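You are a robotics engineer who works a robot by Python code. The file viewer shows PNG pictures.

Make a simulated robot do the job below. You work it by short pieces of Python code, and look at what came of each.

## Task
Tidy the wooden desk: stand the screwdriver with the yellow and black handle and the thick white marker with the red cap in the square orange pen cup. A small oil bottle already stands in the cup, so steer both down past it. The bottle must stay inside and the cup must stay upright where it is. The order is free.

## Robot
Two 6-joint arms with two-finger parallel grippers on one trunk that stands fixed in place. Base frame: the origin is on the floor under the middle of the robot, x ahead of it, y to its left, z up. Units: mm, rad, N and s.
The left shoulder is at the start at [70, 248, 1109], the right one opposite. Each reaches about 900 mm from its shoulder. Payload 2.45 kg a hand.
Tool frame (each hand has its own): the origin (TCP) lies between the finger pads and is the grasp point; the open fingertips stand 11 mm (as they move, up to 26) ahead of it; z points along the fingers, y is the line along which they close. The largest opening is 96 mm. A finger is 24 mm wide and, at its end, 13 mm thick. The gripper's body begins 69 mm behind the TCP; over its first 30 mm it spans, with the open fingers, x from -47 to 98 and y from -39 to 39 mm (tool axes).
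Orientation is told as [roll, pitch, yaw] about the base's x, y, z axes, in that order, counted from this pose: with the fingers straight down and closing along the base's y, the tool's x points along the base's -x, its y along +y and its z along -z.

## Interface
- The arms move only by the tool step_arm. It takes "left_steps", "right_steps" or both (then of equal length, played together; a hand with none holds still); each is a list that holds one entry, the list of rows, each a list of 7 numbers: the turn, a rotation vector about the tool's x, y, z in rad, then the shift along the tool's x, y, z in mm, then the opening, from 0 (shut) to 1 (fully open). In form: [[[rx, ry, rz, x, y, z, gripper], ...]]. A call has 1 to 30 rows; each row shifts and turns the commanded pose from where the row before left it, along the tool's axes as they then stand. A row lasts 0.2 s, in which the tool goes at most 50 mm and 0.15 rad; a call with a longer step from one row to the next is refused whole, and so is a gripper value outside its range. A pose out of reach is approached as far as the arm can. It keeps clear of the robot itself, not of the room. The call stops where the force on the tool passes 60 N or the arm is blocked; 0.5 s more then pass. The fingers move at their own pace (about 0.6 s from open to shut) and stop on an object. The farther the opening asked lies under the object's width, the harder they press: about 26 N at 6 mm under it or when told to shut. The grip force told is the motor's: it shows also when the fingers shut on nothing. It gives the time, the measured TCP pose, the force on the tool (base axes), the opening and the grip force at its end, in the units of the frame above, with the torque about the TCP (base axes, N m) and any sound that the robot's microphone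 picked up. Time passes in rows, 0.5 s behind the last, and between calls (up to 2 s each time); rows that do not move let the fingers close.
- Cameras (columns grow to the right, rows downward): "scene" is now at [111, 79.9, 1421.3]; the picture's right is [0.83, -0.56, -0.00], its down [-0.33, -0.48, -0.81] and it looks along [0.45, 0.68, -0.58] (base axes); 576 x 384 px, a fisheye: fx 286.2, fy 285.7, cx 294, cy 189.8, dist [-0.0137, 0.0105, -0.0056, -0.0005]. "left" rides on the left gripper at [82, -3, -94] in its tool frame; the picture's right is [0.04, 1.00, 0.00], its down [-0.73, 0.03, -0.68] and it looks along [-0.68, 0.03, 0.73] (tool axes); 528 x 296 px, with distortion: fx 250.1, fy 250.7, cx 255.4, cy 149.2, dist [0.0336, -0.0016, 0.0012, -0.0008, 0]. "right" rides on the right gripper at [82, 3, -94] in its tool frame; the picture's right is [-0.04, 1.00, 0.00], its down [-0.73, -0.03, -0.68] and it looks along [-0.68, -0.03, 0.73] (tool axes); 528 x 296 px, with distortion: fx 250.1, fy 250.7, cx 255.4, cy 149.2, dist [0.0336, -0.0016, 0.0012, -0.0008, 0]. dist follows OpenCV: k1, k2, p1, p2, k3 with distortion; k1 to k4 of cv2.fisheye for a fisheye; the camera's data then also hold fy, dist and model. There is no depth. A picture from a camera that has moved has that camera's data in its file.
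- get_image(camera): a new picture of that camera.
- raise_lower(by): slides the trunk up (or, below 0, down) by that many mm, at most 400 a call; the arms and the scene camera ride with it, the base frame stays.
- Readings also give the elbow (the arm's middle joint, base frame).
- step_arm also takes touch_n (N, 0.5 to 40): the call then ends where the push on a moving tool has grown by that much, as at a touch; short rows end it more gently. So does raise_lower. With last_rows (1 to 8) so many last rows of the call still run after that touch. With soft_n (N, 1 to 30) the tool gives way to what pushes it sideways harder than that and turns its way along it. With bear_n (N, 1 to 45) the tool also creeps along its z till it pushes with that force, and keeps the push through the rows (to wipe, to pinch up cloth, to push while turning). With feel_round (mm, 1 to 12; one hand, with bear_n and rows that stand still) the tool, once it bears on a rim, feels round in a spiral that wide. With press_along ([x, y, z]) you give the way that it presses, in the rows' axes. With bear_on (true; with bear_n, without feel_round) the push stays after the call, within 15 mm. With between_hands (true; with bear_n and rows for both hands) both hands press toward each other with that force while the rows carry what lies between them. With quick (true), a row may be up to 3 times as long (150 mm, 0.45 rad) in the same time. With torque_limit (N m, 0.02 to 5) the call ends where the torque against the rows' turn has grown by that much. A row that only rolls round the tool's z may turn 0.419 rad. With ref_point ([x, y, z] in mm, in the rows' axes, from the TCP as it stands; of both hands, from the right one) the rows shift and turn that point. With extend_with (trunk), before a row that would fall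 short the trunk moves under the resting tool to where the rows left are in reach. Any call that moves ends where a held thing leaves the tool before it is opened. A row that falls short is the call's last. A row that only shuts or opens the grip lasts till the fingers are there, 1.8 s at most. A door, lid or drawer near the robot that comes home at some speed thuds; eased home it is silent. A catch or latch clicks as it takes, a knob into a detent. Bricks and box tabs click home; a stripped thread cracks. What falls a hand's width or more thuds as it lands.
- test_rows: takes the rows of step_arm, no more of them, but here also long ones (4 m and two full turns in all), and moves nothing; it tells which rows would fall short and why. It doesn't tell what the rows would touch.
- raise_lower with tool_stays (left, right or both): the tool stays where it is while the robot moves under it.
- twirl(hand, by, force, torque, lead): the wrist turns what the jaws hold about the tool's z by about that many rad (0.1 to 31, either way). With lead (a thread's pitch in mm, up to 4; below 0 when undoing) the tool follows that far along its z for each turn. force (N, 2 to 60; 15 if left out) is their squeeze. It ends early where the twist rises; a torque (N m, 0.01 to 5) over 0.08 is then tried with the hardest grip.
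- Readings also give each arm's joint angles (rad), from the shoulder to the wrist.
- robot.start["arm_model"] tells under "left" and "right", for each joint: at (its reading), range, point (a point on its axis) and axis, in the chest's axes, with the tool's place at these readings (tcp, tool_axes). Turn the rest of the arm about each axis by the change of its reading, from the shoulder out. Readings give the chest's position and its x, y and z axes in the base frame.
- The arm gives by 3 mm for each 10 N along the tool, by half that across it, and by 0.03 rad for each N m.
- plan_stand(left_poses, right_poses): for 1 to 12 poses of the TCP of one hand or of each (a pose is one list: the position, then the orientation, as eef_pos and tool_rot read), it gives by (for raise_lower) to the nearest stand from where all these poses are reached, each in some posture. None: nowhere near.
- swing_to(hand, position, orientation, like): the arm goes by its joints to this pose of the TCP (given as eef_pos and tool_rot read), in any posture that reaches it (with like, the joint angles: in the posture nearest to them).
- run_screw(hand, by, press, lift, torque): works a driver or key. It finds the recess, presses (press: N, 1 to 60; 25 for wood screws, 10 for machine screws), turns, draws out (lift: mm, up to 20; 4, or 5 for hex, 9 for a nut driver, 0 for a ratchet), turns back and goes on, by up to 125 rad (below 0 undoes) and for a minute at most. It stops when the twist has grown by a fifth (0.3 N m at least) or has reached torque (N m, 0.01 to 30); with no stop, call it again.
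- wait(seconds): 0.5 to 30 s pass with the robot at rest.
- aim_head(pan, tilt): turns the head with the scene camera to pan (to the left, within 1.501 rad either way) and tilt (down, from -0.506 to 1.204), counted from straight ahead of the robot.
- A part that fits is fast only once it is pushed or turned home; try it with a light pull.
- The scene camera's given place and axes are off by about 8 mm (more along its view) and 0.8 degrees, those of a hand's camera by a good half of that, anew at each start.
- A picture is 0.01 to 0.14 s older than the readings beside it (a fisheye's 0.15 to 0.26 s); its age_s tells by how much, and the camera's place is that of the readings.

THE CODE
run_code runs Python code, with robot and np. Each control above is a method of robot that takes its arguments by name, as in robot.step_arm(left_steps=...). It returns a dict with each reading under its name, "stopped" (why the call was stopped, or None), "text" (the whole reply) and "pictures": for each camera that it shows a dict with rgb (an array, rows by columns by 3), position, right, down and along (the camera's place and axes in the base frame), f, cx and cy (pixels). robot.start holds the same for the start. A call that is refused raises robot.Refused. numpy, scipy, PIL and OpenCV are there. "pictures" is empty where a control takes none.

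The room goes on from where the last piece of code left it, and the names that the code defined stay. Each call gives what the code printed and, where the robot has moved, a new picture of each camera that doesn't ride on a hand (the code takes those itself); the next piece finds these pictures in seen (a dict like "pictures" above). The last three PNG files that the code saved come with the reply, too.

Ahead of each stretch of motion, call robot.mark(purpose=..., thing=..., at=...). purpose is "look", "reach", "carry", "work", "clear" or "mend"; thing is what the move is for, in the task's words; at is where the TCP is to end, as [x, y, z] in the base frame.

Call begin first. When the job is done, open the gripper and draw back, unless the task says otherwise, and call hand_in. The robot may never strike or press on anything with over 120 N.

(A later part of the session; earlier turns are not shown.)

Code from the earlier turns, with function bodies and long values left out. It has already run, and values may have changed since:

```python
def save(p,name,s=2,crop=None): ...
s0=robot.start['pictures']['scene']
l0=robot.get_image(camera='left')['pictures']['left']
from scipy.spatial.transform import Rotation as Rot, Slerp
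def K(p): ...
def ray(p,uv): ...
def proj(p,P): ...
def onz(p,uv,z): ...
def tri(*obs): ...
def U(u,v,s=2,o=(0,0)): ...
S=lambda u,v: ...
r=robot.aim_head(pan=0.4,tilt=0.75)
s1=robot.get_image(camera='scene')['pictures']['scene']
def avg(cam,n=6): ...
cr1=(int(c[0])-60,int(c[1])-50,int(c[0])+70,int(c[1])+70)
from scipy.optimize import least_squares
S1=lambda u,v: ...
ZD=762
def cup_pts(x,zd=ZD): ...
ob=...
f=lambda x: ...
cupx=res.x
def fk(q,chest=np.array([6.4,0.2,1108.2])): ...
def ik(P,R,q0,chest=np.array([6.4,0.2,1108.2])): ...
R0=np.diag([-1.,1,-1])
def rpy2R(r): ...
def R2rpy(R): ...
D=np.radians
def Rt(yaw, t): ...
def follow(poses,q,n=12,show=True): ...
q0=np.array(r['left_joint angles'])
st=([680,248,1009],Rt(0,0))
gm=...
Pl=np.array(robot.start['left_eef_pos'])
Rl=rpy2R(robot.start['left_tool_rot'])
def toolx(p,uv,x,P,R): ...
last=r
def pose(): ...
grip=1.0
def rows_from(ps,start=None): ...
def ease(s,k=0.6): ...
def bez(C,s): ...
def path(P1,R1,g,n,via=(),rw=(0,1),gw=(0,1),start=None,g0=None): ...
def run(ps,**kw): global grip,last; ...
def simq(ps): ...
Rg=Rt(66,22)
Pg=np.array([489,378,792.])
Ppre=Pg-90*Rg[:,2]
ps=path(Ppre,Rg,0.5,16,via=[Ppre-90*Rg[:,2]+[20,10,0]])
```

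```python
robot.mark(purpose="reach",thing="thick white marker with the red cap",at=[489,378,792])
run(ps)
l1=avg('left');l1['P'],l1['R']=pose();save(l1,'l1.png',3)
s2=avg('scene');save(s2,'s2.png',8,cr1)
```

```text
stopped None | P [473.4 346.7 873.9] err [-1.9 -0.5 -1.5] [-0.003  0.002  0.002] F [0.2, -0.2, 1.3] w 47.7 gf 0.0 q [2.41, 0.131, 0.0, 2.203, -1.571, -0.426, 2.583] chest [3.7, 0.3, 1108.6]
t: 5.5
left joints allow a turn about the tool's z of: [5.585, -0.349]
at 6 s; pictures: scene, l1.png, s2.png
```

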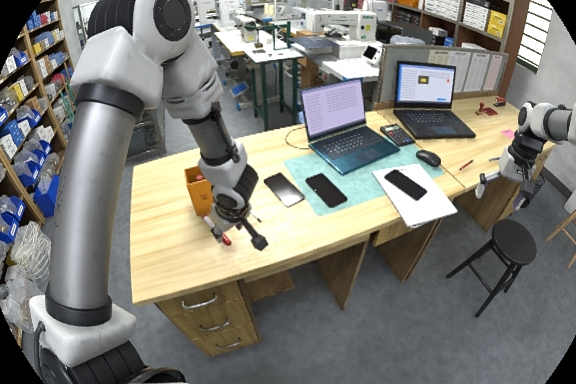

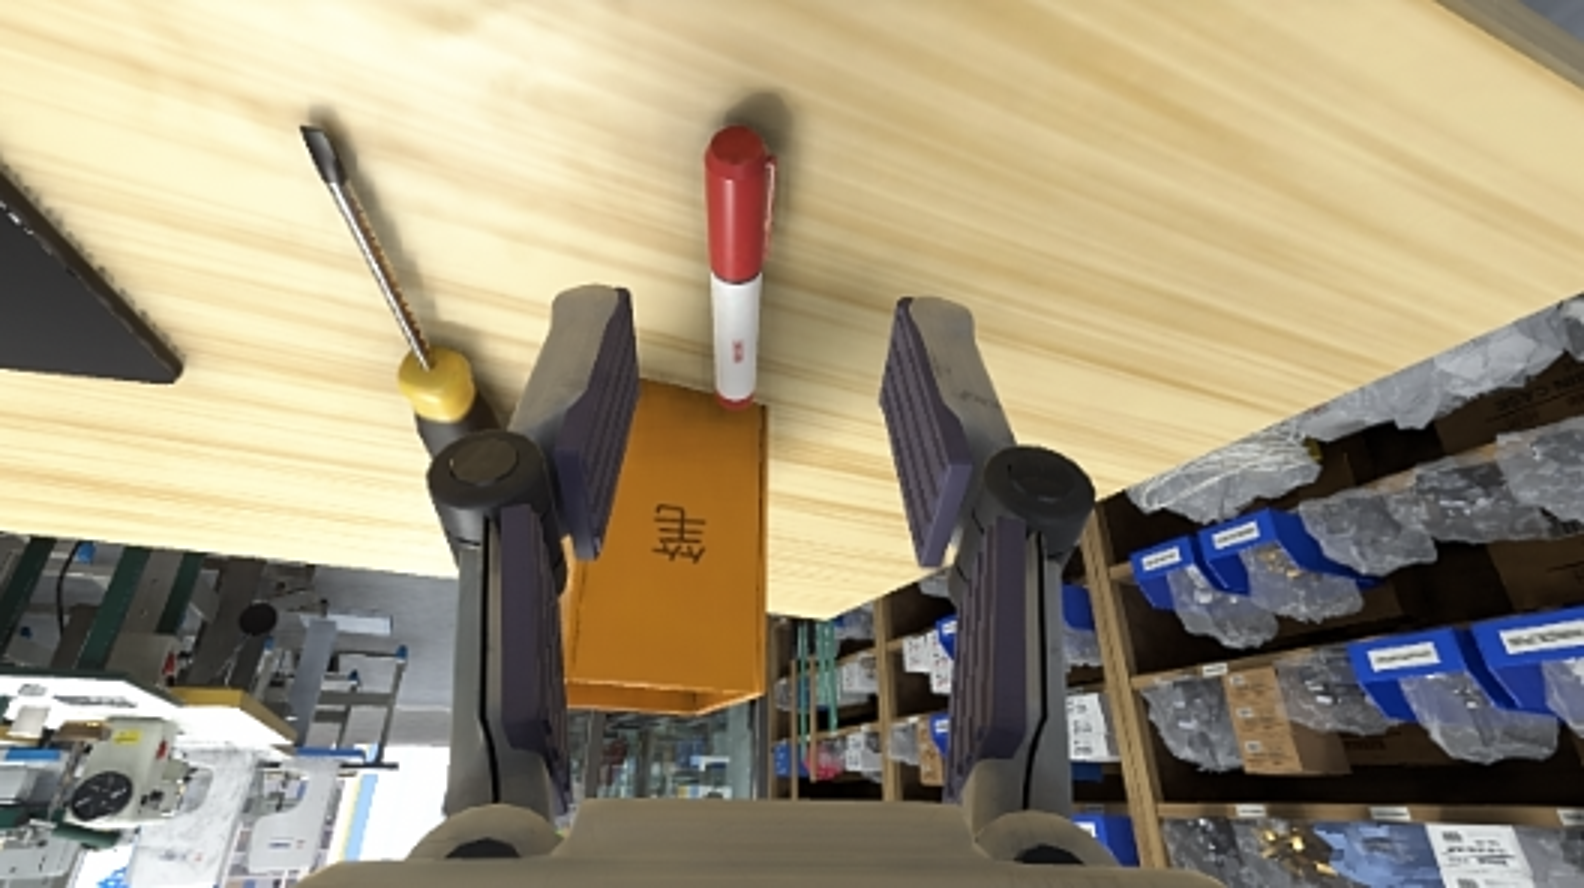

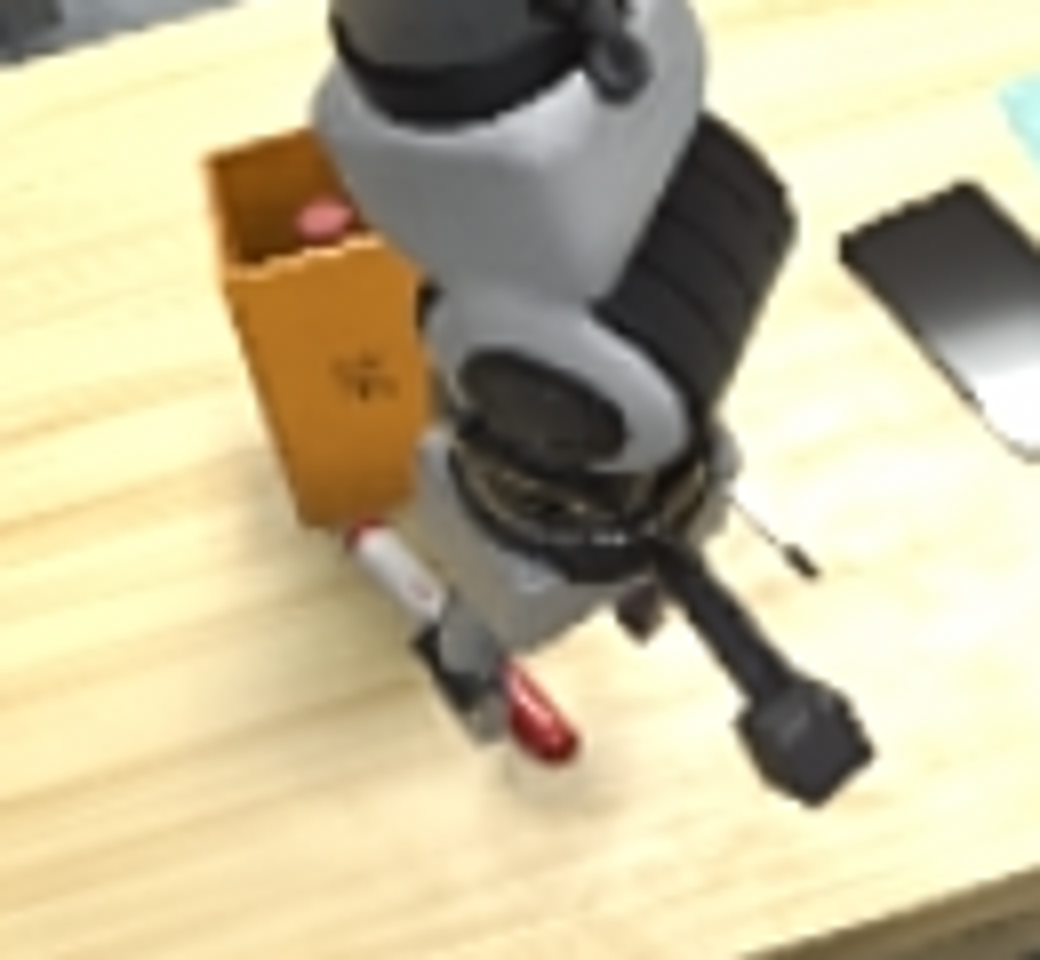

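```python
L=lambda u,v:U(u,v,3)
print(l1['position'],l1['along'])
for n,a,b,c in [('cap end',L(737,145),S1(565,753),S(401,674)),('cap start',L(736,268),S1(487,667),S(375,603)),('tail',L(735,398),S1(360,530),S(330,496)),('sd tip',L(311,127),S1(818,575),S(587,629)),('neck',L(430,364),S1(652,395),S(531,487)),('nrb',L(641,378),S1(497,474),S(421,494))]:
    print(n,tri((l1,a),(s1,b)),tri((l1,a),(s0,c)))
for n,a,b in [('nlb',L(768,405),S1(305,528)),('nlt',L(765,692),S1(224,278)),('flt',L(692,715),S1(208,155)),('nrt',L(578,680),S1(433,224))]:
    print(n,tri((l1,a),(s1,b)))
print('phone',tri((l1,L(180,376)),(l0,U(725,165))))
for z in (762,766,770,774,778): print(z,onz(l1,L(737,145),z),onz(l1,L(735,398),z),onz(l1,L(311,127),z-8))
for n,uv in [('tipR in',(898,298)),('tipR out',(972,312)),('discR c',(1040,472)),('tipL in',(630,289)),('tipL out',(553,298)),('discL c',(483,457)),('padR',(970,463)),('padR2',(920,565)),('padL2',(600,558)),('padRt',(879,401)),('padLt',(640,392))]:
    print(n,[toolx(l1,L(*uv),x,l1['P'],l1['R']).round(1) for x in (-12,10,12,15)])
save(l1,'l1z.png',8,(180,25,320,150))
```

```text
[430.  243.9 931.5] [ 0.342  0.836 -0.429]
cap end (array([500.746, 390.553, 754.183]), [0.9, 0.9]) (array([492.617, 373.833, 774.311]), [0.9, 0.9])
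cap start (array([519.565, 434.536, 760.32 ]), [1.8, 1.8]) (array([514.621, 421.533, 772.848]), [0.3, 0.3])
tail (array([556.473, 518.878, 760.514]), [2.9, 2.9]) (array([551.206, 504.317, 770.031]), [1.3, 1.3])
sd tip (array([603.584, 337.998, 764.967]), [1.8, 1.8]) (array([606.906, 335.607, 762.764]), [2.0, 2.0])
neck (array([662.167, 443.378, 765.529]), [2.7, 2.7]) (array([654.015, 431.428, 773.772]), [1.2, 1.2])
nrb (array([588.131, 476.281, 770.913]), [4.8, 4.8]) (array([581.596, 464.517, 780.309]), [6.4, 6.4])
nlb (array([553.167, 548.663, 749.975]), [1.9, 1.9])
nlt (array([550.551, 542.753, 888.196]), [1.1, 1.1])
flt (array([606.67 , 593.771, 889.428]), [4.2, 4.2])
nrt (array([602.404, 484.649, 889.817]), [0.0, 0.0])
phone (array([768.394, 408.926, 767.151]), [1.4, 1.4])
762 [498.496 384.861 762.   ] [558.896 518.295 762.   ] [614.917 342.149 754.   ]
766 [496.879 381.534 766.   ] [555.854 511.82  766.   ] [610.75  339.935 758.   ]
770 [495.263 378.208 770.   ] [552.812 505.345 770.   ] [606.582 337.721 762.   ]
774 [493.646 374.881 774.   ] [549.77  498.869 774.   ] [602.415 335.507 766.   ]
778 [492.03  371.555 778.   ] [546.728 492.394 778.   ] [598.248 333.292 770.   ]
tipR in [array([-12. ,  32.7,  61. ]), array([10. , 24.6, 24.6]), array([12. , 23.9, 21.3]), array([15. , 22.8, 16.4])]
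tipR out [array([-12. ,  49.4,  55.9]), array([10. , 37.4, 20.7]), array([12. , 36.4, 17.5]), array([15. , 34.7, 12.7])]
discR c [array([-12. ,  51.2,   2.8]), array([ 10. ,  38.8, -20. ]), array([ 12. ,  37.7, -22. ]), array([ 15. ,  36. , -25.2])]
tipL in [array([-12. , -30.9,  60.9]), array([ 10. , -24.1,  24.6]), array([ 12. , -23.5,  21.3]), array([ 15. , -22.6,  16.3])]
tipL out [array([-12. , -47.9,  55.8]), array([ 10. , -37.1,  20.6]), array([ 12. , -36.1,  17.4]), array([ 15. , -34.7,  12.6])]
discL c [array([-12. , -49.1,   2.6]), array([ 10. , -38.1, -20.1]), array([ 12. , -37.1, -22.2]), array([ 15. , -35.6, -25.3])]
padR [array([-12. ,  38.8,   4.7]), array([ 10. ,  29.3, -18.6]), array([ 12. ,  28.5, -20.7]), array([ 15. ,  27.2, -23.9])]
padR2 [array([-12. ,  26. , -19.3]), array([ 10. ,  19.5, -36.9]), array([ 12. ,  18.9, -38.5]), array([ 15.,  18., -41.])]
padL2 [array([-12. , -24.8, -19.5]), array([ 10. , -19.4, -37.1]), array([ 12. , -18.9, -38.7]), array([ 15. , -18.2, -41.1])]
padRt [array([-12. ,  23.9,  21.9]), array([10. , 17.9, -5.4]), array([12. , 17.4, -7.8]), array([ 15. ,  16.6, -11.6])]
padLt [array([-12. , -23.8,  22.4]), array([ 10. , -18.7,  -5. ]), array([ 12. , -18.2,  -7.4]), array([ 15. , -17.5, -11.2])]
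at 6 s; pictures: l1z.png
```

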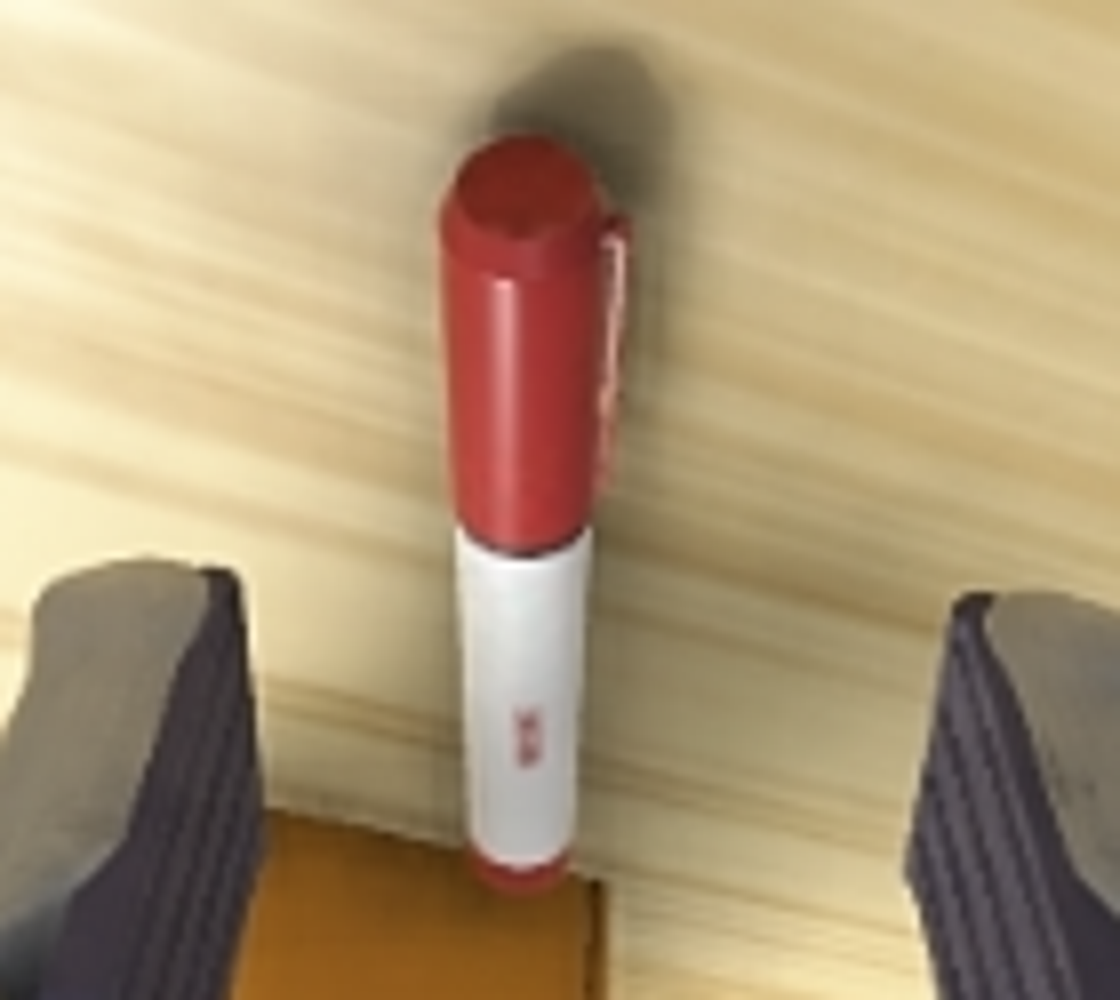

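```python
save(s1,'a.png',7,(250,130,470,240))
save(s0,'b.png',7,(390,210,576,340))
save(l0,'c.png',3)
```

```text
at 6 s; pictures: a.png, b.png, c.png
```

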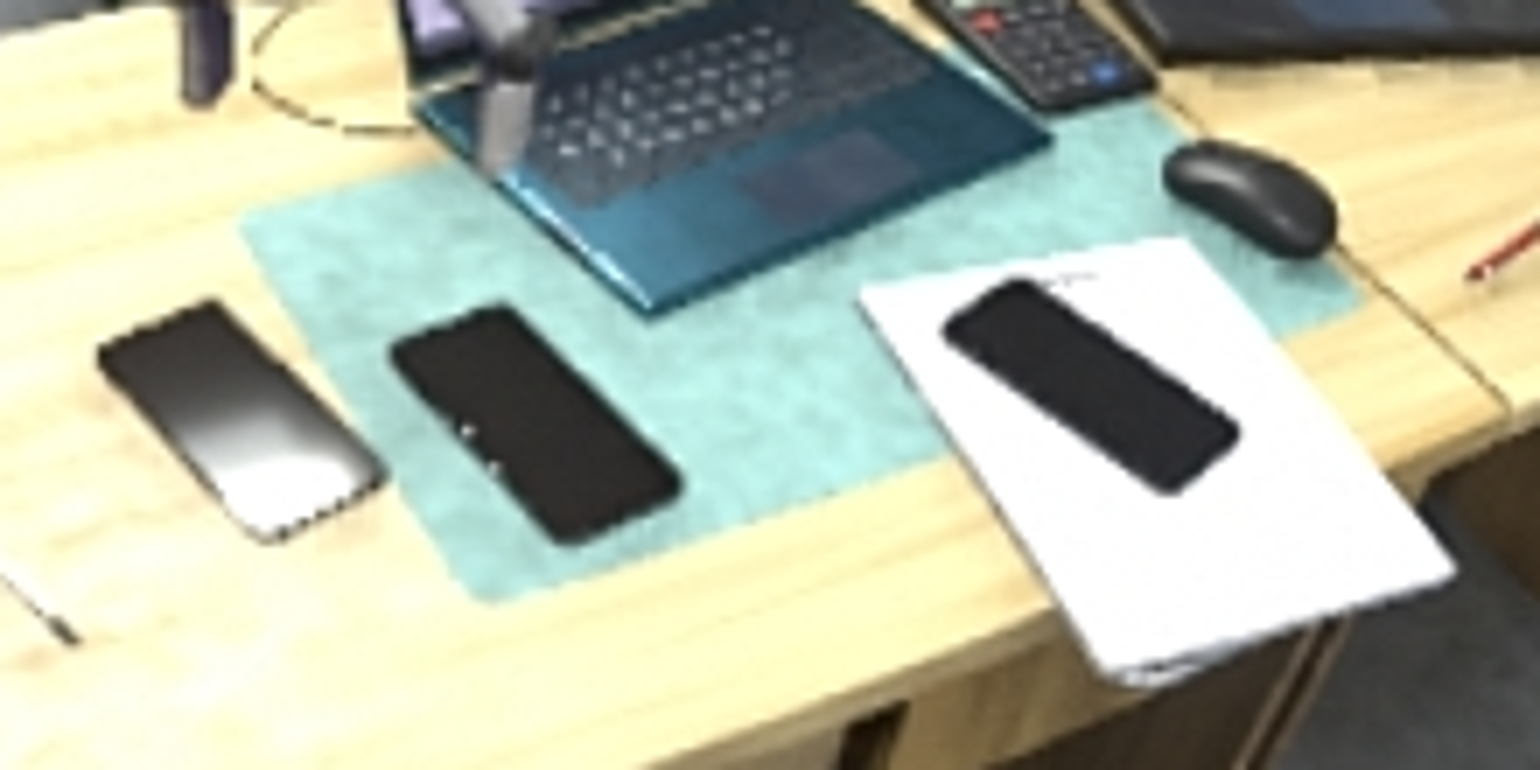

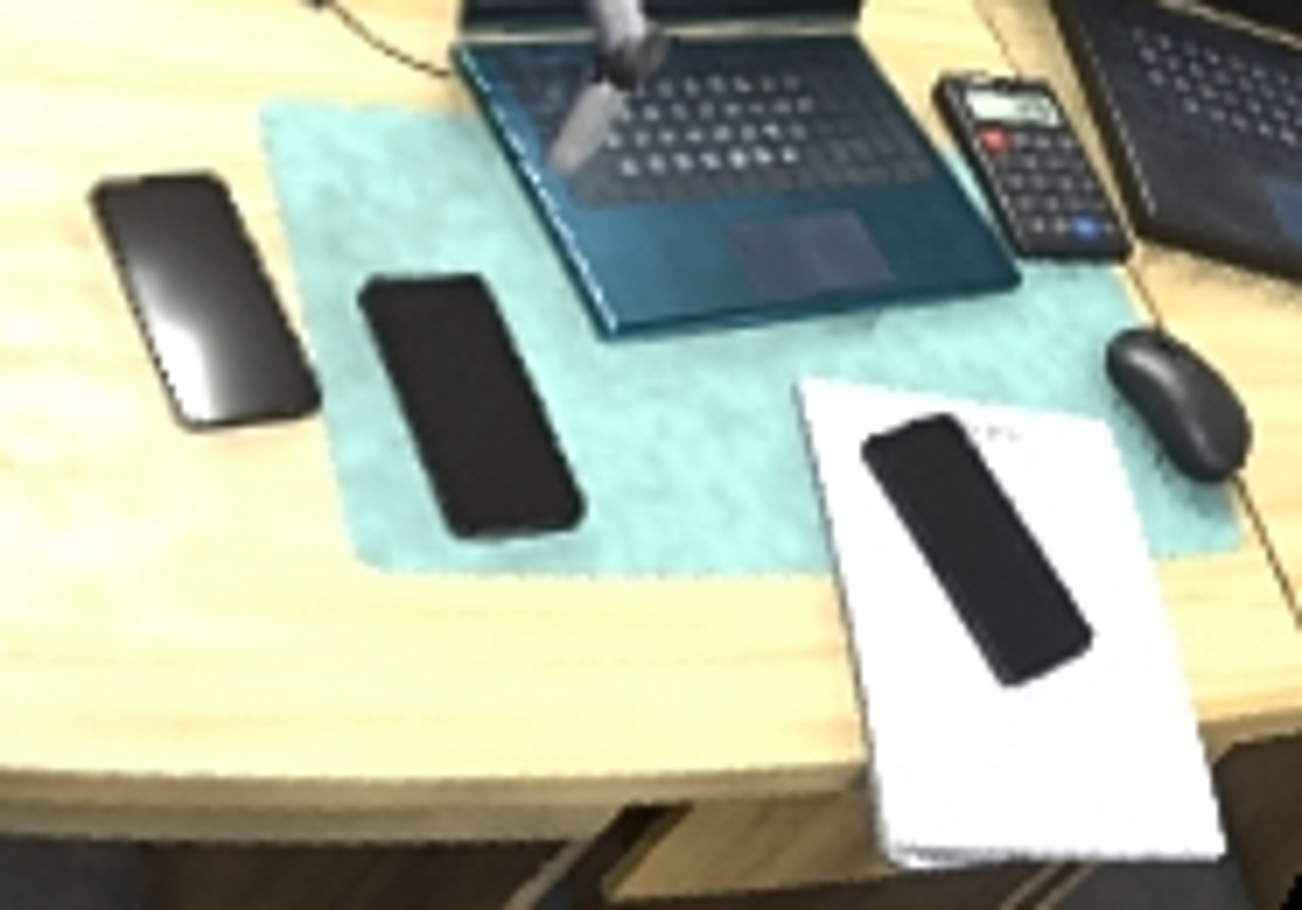

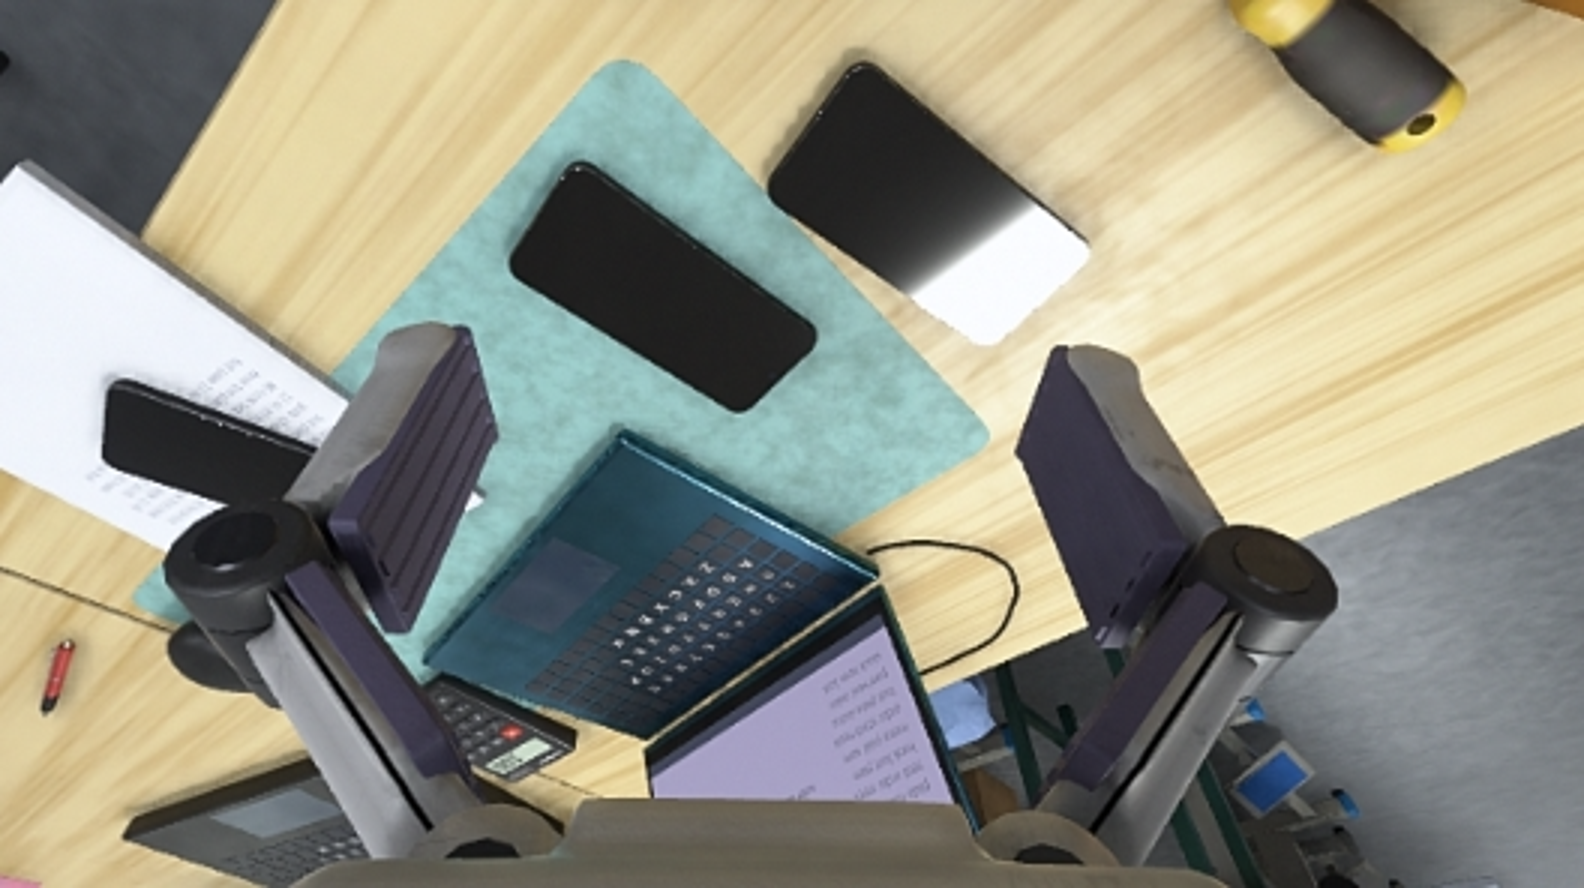

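```python
A=lambda u,v:U(u,v,7,(250,130));B=lambda u,v:U(u,v,7,(390,210))
def corr(p,e):
    Rc=np.stack([p['right'],p['down'],p['along']],1);u,_,vt=np.linalg.svd(Rc);Rc=u@vt
    q=dict(p);q['position']=p['position']+Rc@e[:3];Rn=Rc@Rot.from_rotvec(e[3:]/1000).as_matrix()
    q['right'],q['down'],q['along']=Rn.T;return q
# name: (height over desk, sigma, observations)
PT={'matf':(1.5,1,[(s1,A(239,217)),(s0,B(262,101)),(l0,L(988,441))]),
'matn':(1.5,1,[(s1,A(483,603)),(s0,B(366,568)),(l0,L(621,59))]),
'matr':(1.5,1,[(s1,A(1366,301)),(s0,B(1238,546)),(l0,L(132,601))]),
'p1':(5,2,[(s1,A(97,355)),(s0,B(92,184)),(l0,L(1090,249)),(l1,L(180,377))]),
'p2':(5,2,[(s1,A(266,541)),(s0,B(186,427)),(l0,L(861,63))]),
'p3':(5,2,[(s1,A(388,476)),(s0,B(318,411)),(l0,L(768,190))]),
'q1':(7,2,[(s1,A(390,350)),(s0,B(361,282)),(l0,L(817,334))]),
'q2':(7,2,[(s1,A(684,488)),(s0,B(582,523)),(l0,L(510,265))]),
'lap':(15,6,[(s1,A(650,308)),(s0,B(613,328)),(l0,L(624,439))]),
'red':(15,6,[(s1,A(987,21)),(s0,B(993,139)),(l0,L(511,733))]),
'capend':(10,1,[(l1,L(737,144)),(s1,S1(565,751)),(s0,S(401,672))]),
'tail':(9,1,[(l1,L(735,391)),(s1,S1(362,533)),(s0,S(330,498))]),
'sdtip':(2,2,[(l1,L(311,127)),(s1,S1(818,575)),(s0,S(587,629))]),
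'neck':(12,5,[(l1,L(430,364)),(s1,S1(652,395)),(s0,S(531,487))])}
CO=ob+[(l1,'nlb',L(768,405)),(l1,'nlt',L(765,692)),(l1,'flt',L(692,715)),(l1,'nrt',L(578,680))]
FT=[(l1,L(898,298),(12,23.85)),(l1,L(630,289),(12,-23.85))]
def BA():
    global es,el,ZD,cupx,PX
    names=list(PT)
    def cc(p,x): return corr(p,x[:6] if p['model']=='fisheye' else x[6:12])
    def f(x):
        zd=x[12];o=[x[:3]/[4,4,7],x[3:6]/9,x[6:9]/[2.5,2.5,4],x[9:12]/5]
        cp=cup_pts(x[13:18],zd)
        for p,n,uv in CO:o.append((proj(cc(p,x),cp[n])[0]-uv)/0.8)
        for i,n in enumerate(names):
            X=x[18+3*i:21+3*i];h,sg,obs=PT[n];o.append([(X[2]-zd-h)/sg])
            for p,uv in obs:o.append((proj(cc(p,x),X)[0]-uv)/0.7)
        o.append([sum(toolx(cc(p,x),uv,t[0],p['P'],p['R'])[1] for p,uv,t in FT)/0.7])
        return np.concatenate(o)
    x0=np.r_[np.zeros(12),762,cupx,np.concatenate([onz(*PT[n][2][0],762+PT[n][0]) for n in names])]
    s=least_squares(f,x0,loss='soft_l1');x=s.x;sd=np.sqrt(np.diag(np.linalg.inv(s.jac.T@s.jac)))
    es,el,ZD,cupx=x[:6],x[6:12],x[12],x[13:18];PX={n:x[18+3*i:21+3*i] for i,n in enumerate(names)}
    print('rms',np.sqrt(np.mean(s.fun**2)),'max',abs(s.fun).max(),'\nes',es,'\nel',el,'\nZD',ZD,sd[12],'cup',cupx,sd[13:18])
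    for n in names:print(n,PX[n].round(1))
BA()
```

```text
rms 0.49320857254340206 max 2.0821114509372407 
es [-0.595  2.88  14.357 -0.446  3.722  4.696] 
el [-1.09   0.241 -0.606  4.284  5.8    2.579] 
ZD 758.7874090499864 2.8195449682195983 cup [601.534 530.886   0.74   75.896 130.871] [1.734 2.442 0.021 1.548 1.254]
matf [899.5 394.5 760.2]
matn [693.6 188.7 760.2]
matr [1079.4 -199.6  760.4]
p1 [769.  411.6 764.8]
p2 [690.  288.8 763.1]
p3 [745.3 252.6 763.7]
q1 [822.5 282.  766.2]
q2 [788.1 126.2 765.4]
lap [895.9 173.6 772.5]
red [1239.2   48.   779.2]
capend [494.9 378.  768.7]
tail [550.4 502.8 767.4]
sdtip [606.4 337.4 760.8]
neck [654.6 433.9 770.5]
at 6 s; pictures: none, as the robot has not moved
```

```python
am=PX['tail']-PX['capend'];am[2]=0;am/=np.linalg.norm(am);ym=np.degrees(np.arctan2(am[1],am[0]));print(ym)
Rg=Rt(ym,22);Pg=PX['capend']+6*am+1.2*Rg[:,1];Pg[2]=ZD+30
run(path(Pg-22*Rg[:,2],Rg,0.42,5))
l2=avg('left');l2['P'],l2['R']=pose();save(l2,'l2.png',3);save(l2,'l2z.png',8,(180,50,330,200))
```

```text
66.02363504964212
stopped None | P [493.1 376.4 810.4] err [ 0.2 -0.   1.2] [-0.001  0.002  0.002] F [0.0, 0.4, -0.6] w 40.3 gf 0.0 q [2.224, 0.232, 0.0, 2.08, -1.799, -0.461, 2.721] chest [3.8, 0.4, 1108.6]
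t: 7.0
left joints allow a turn about the tool's z of: [5.76, -0.175]
at 7 s; pictures: scene, l2.png, l2z.png
```

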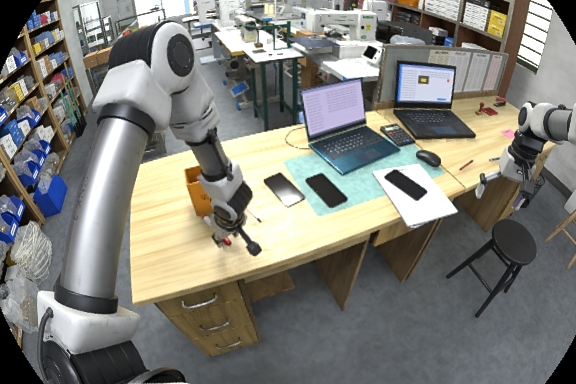

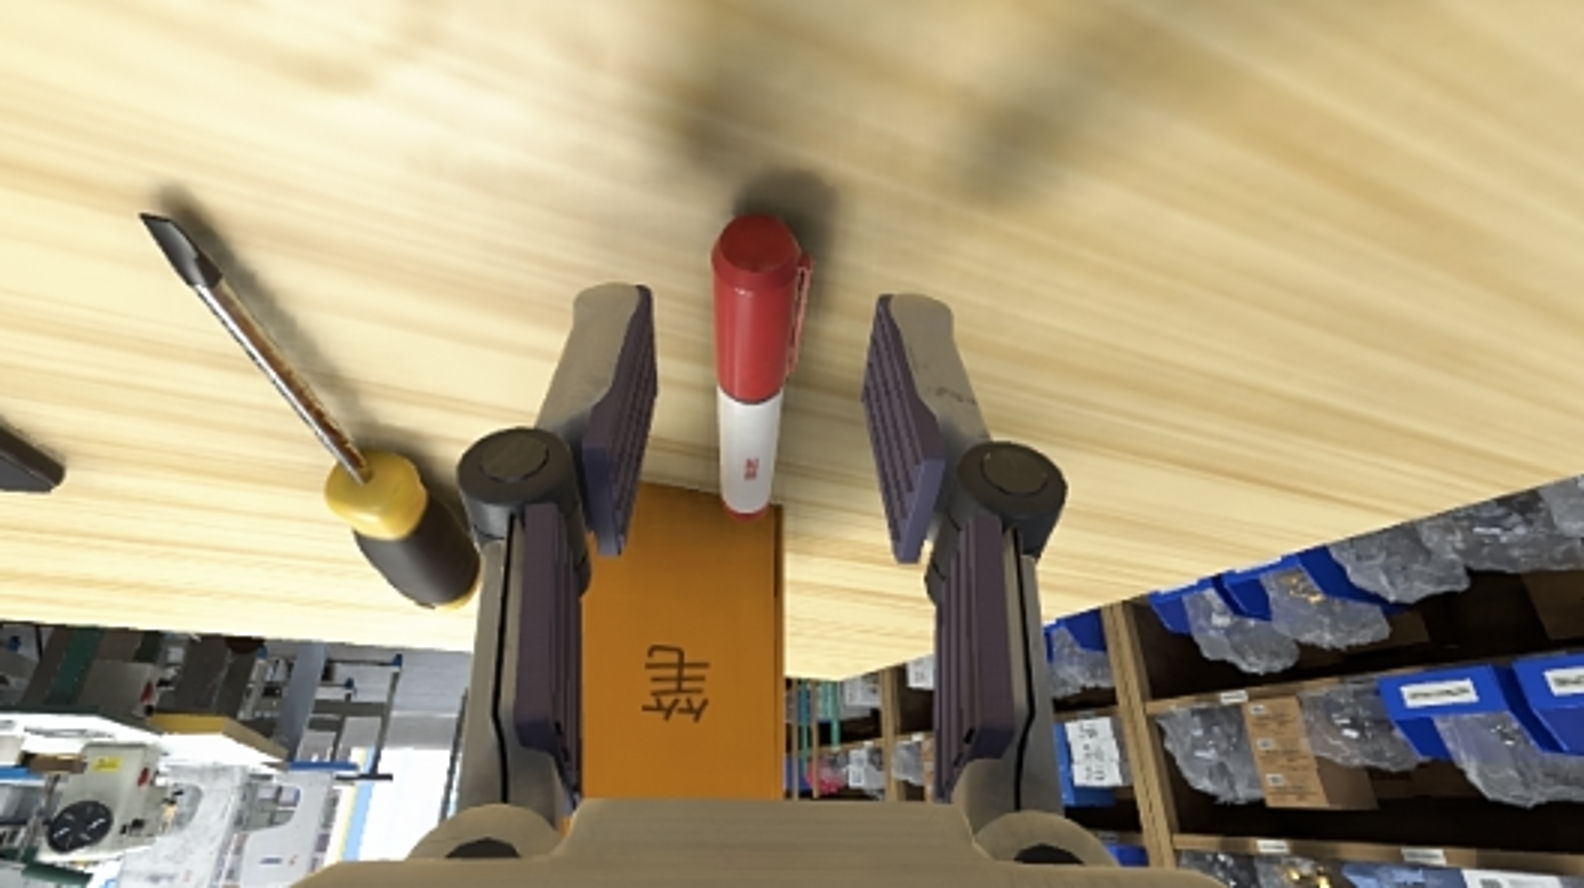

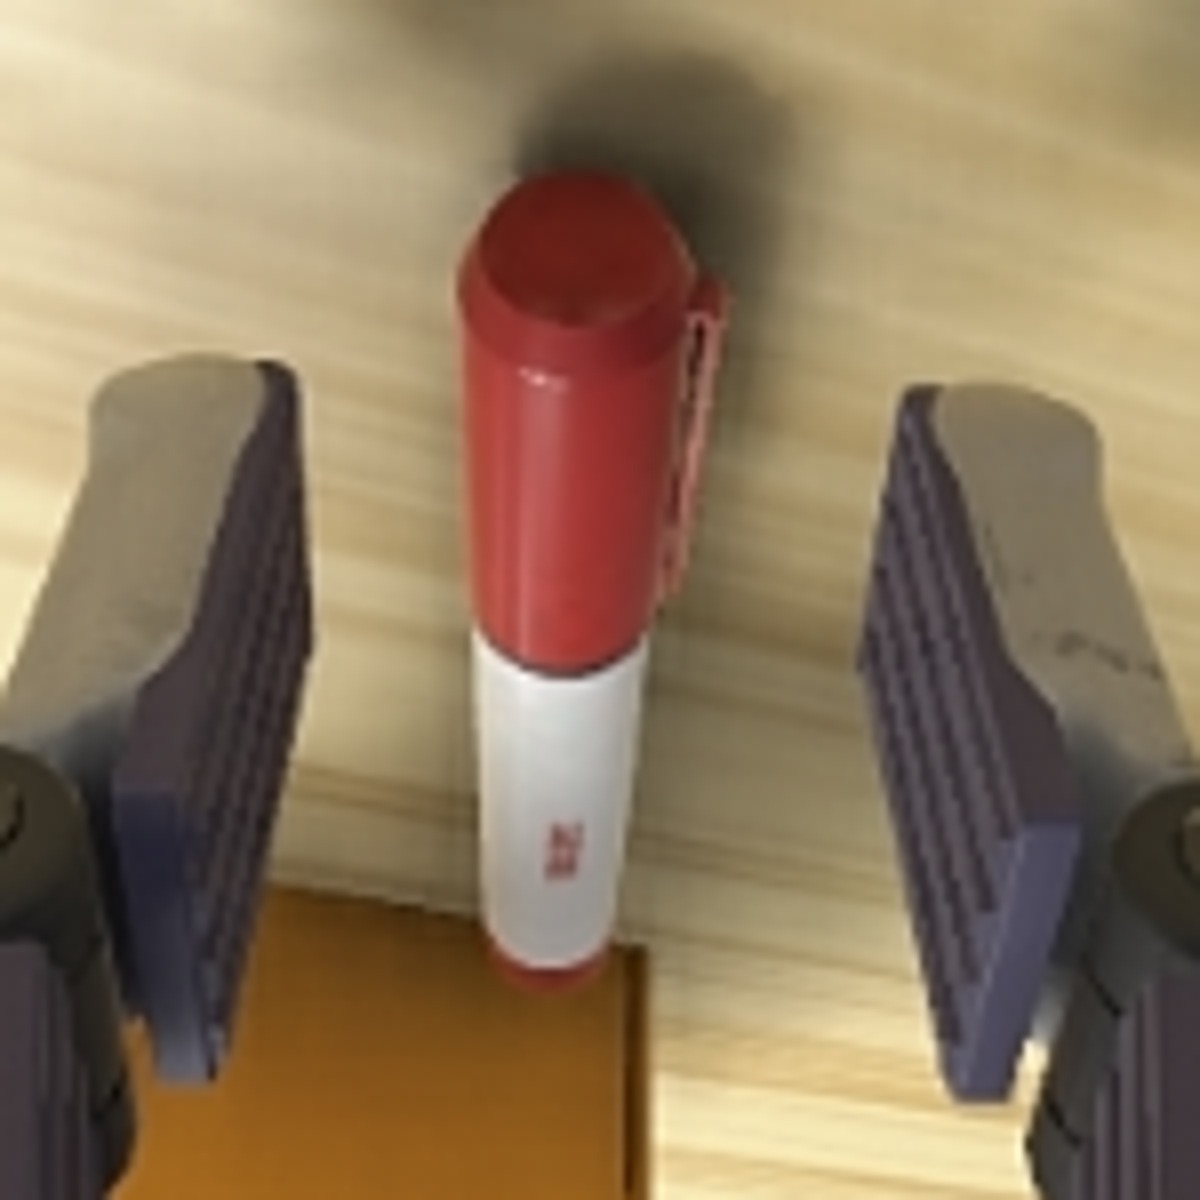

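```python
Z2=lambda u,v:U(u,v,8,(180,50))
PT['capend'][2].append((l2,Z2(580,249)));PT['tail'][2].append((l2,Z2(548,940)))
PT['sdtip'][2].append((l2,L(154,216)));PT['neck'][2].append((l2,L(363,473)));PT['p1'][2].append((l2,L(62,480)))
CO.append((l2,'nlb',Z2(648,947)))
BA()
for n in ('capend','sdtip','neck','tail'):
    print(n,tri(*[(corr(p,el),uv) for p,uv in PT[n][2] if p['model']!='fisheye']),tri(*[(p,uv) for p,uv in PT[n][2] if p['model']!='fisheye']))
c2=corr(l2,el)
for uv,x in [((290,362),12),((313,640),-12),((905,388),12),((857,665),-12)]:
    t_=toolx(c2,Z2(*uv),x,l2['P'],l2['R']);print(t_,l2['P']+l2['R']@t_)
print(l2['R'].T@(PX['capend']-l2['P']))
```

```text
rms 0.5411033117502753 max 2.683630606314402 
es [-1.144  2.41  14.24  -0.667  5.566  5.187] 
el [-0.465  0.591 -0.699  4.665  1.602  1.347] 
ZD 759.8161029810059 2.6740034937466697 cup [601.626 529.433   0.743  75.579 130.433] [1.662 2.165 0.021 1.534 0.995]
matf [898.8 392.7 761.3]
matn [693.5 187.9 761.2]
matr [1079.2 -201.7  761.5]
p1 [769.5 410.5 764.7]
p2 [689.9 287.8 764.1]
p3 [745.  251.5 764.7]
q1 [822.1 280.8 767.3]
q2 [787.8 125.2 766.4]
lap [895.6 172.3 773.3]
red [1238.7   46.2  780.2]
capend [495.3 377.2 769.8]
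tail [551.1 501.6 768.7]
sdtip [605.1 335.7 763.5]
neck [656.3 433.4 770.2]
capend (array([495.078, 376.948, 769.988]), [0.3, 0.3]) (array([496.035, 379.398, 768.18 ]), [0.2, 0.2])
sdtip (array([602.305, 334.533, 765.613]), [0.1, 0.1]) (array([603.59 , 335.886, 764.798]), [0.3, 0.3])
neck (array([657.733, 434.796, 769.287]), [0.6, 0.6]) (array([659.404, 436.704, 769.077]), [0.7, 0.7])
tail (array([547.91 , 494.19 , 772.356]), [0.2, 0.2]) (array([548.908, 496.49 , 772.025]), [0.1, 0.1])
[ 12.    -21.204  24.032] [511.589 365.843 783.607]
[-12.    -21.186  24.641] [520.679 386.421 791.989]
[12.    20.186 23.32 ] [473.629 382.341 784.307]
[-12.     19.943  23.521] [482.897 402.675 793.066]
[13.672 -1.706 38.303]
at 7 s; pictures: none, as the robot has not moved
```

```python
Pg=PX['capend']+8*am+1.3*Rg[:,1];Pg[2]=789.5
robot.mark(purpose="reach",thing="thick white marker with the red cap",at=[float(v) for v in Pg])
ps=path(Pg,Rg,0.36,3)
run(ps+[(Pg,Rg,0.26),(Pg,Rg,0.0)])
l3=avg('left');l3['P'],l3['R']=pose();save(l3,'l3.png',3);save(l3,'l3z.png',8,(180,70,330,220))
```

```text
stopped None | P [497.  386.3 789.2] err [-0.3  1.3 -0.3] [ 0.001 -0.003 -0.001] F [0.4, 0.0, -0.2] w 19.9 gf 25.2 q [2.162, 0.258, 0.0, 2.042, -1.88, -0.466, 2.773] chest [3.9, 0.5, 1108.6]
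t: 8.9
left joints allow a turn about the tool's z of: [5.76, -0.175]
at 9 s; pictures: scene, l3.png, l3z.png
```

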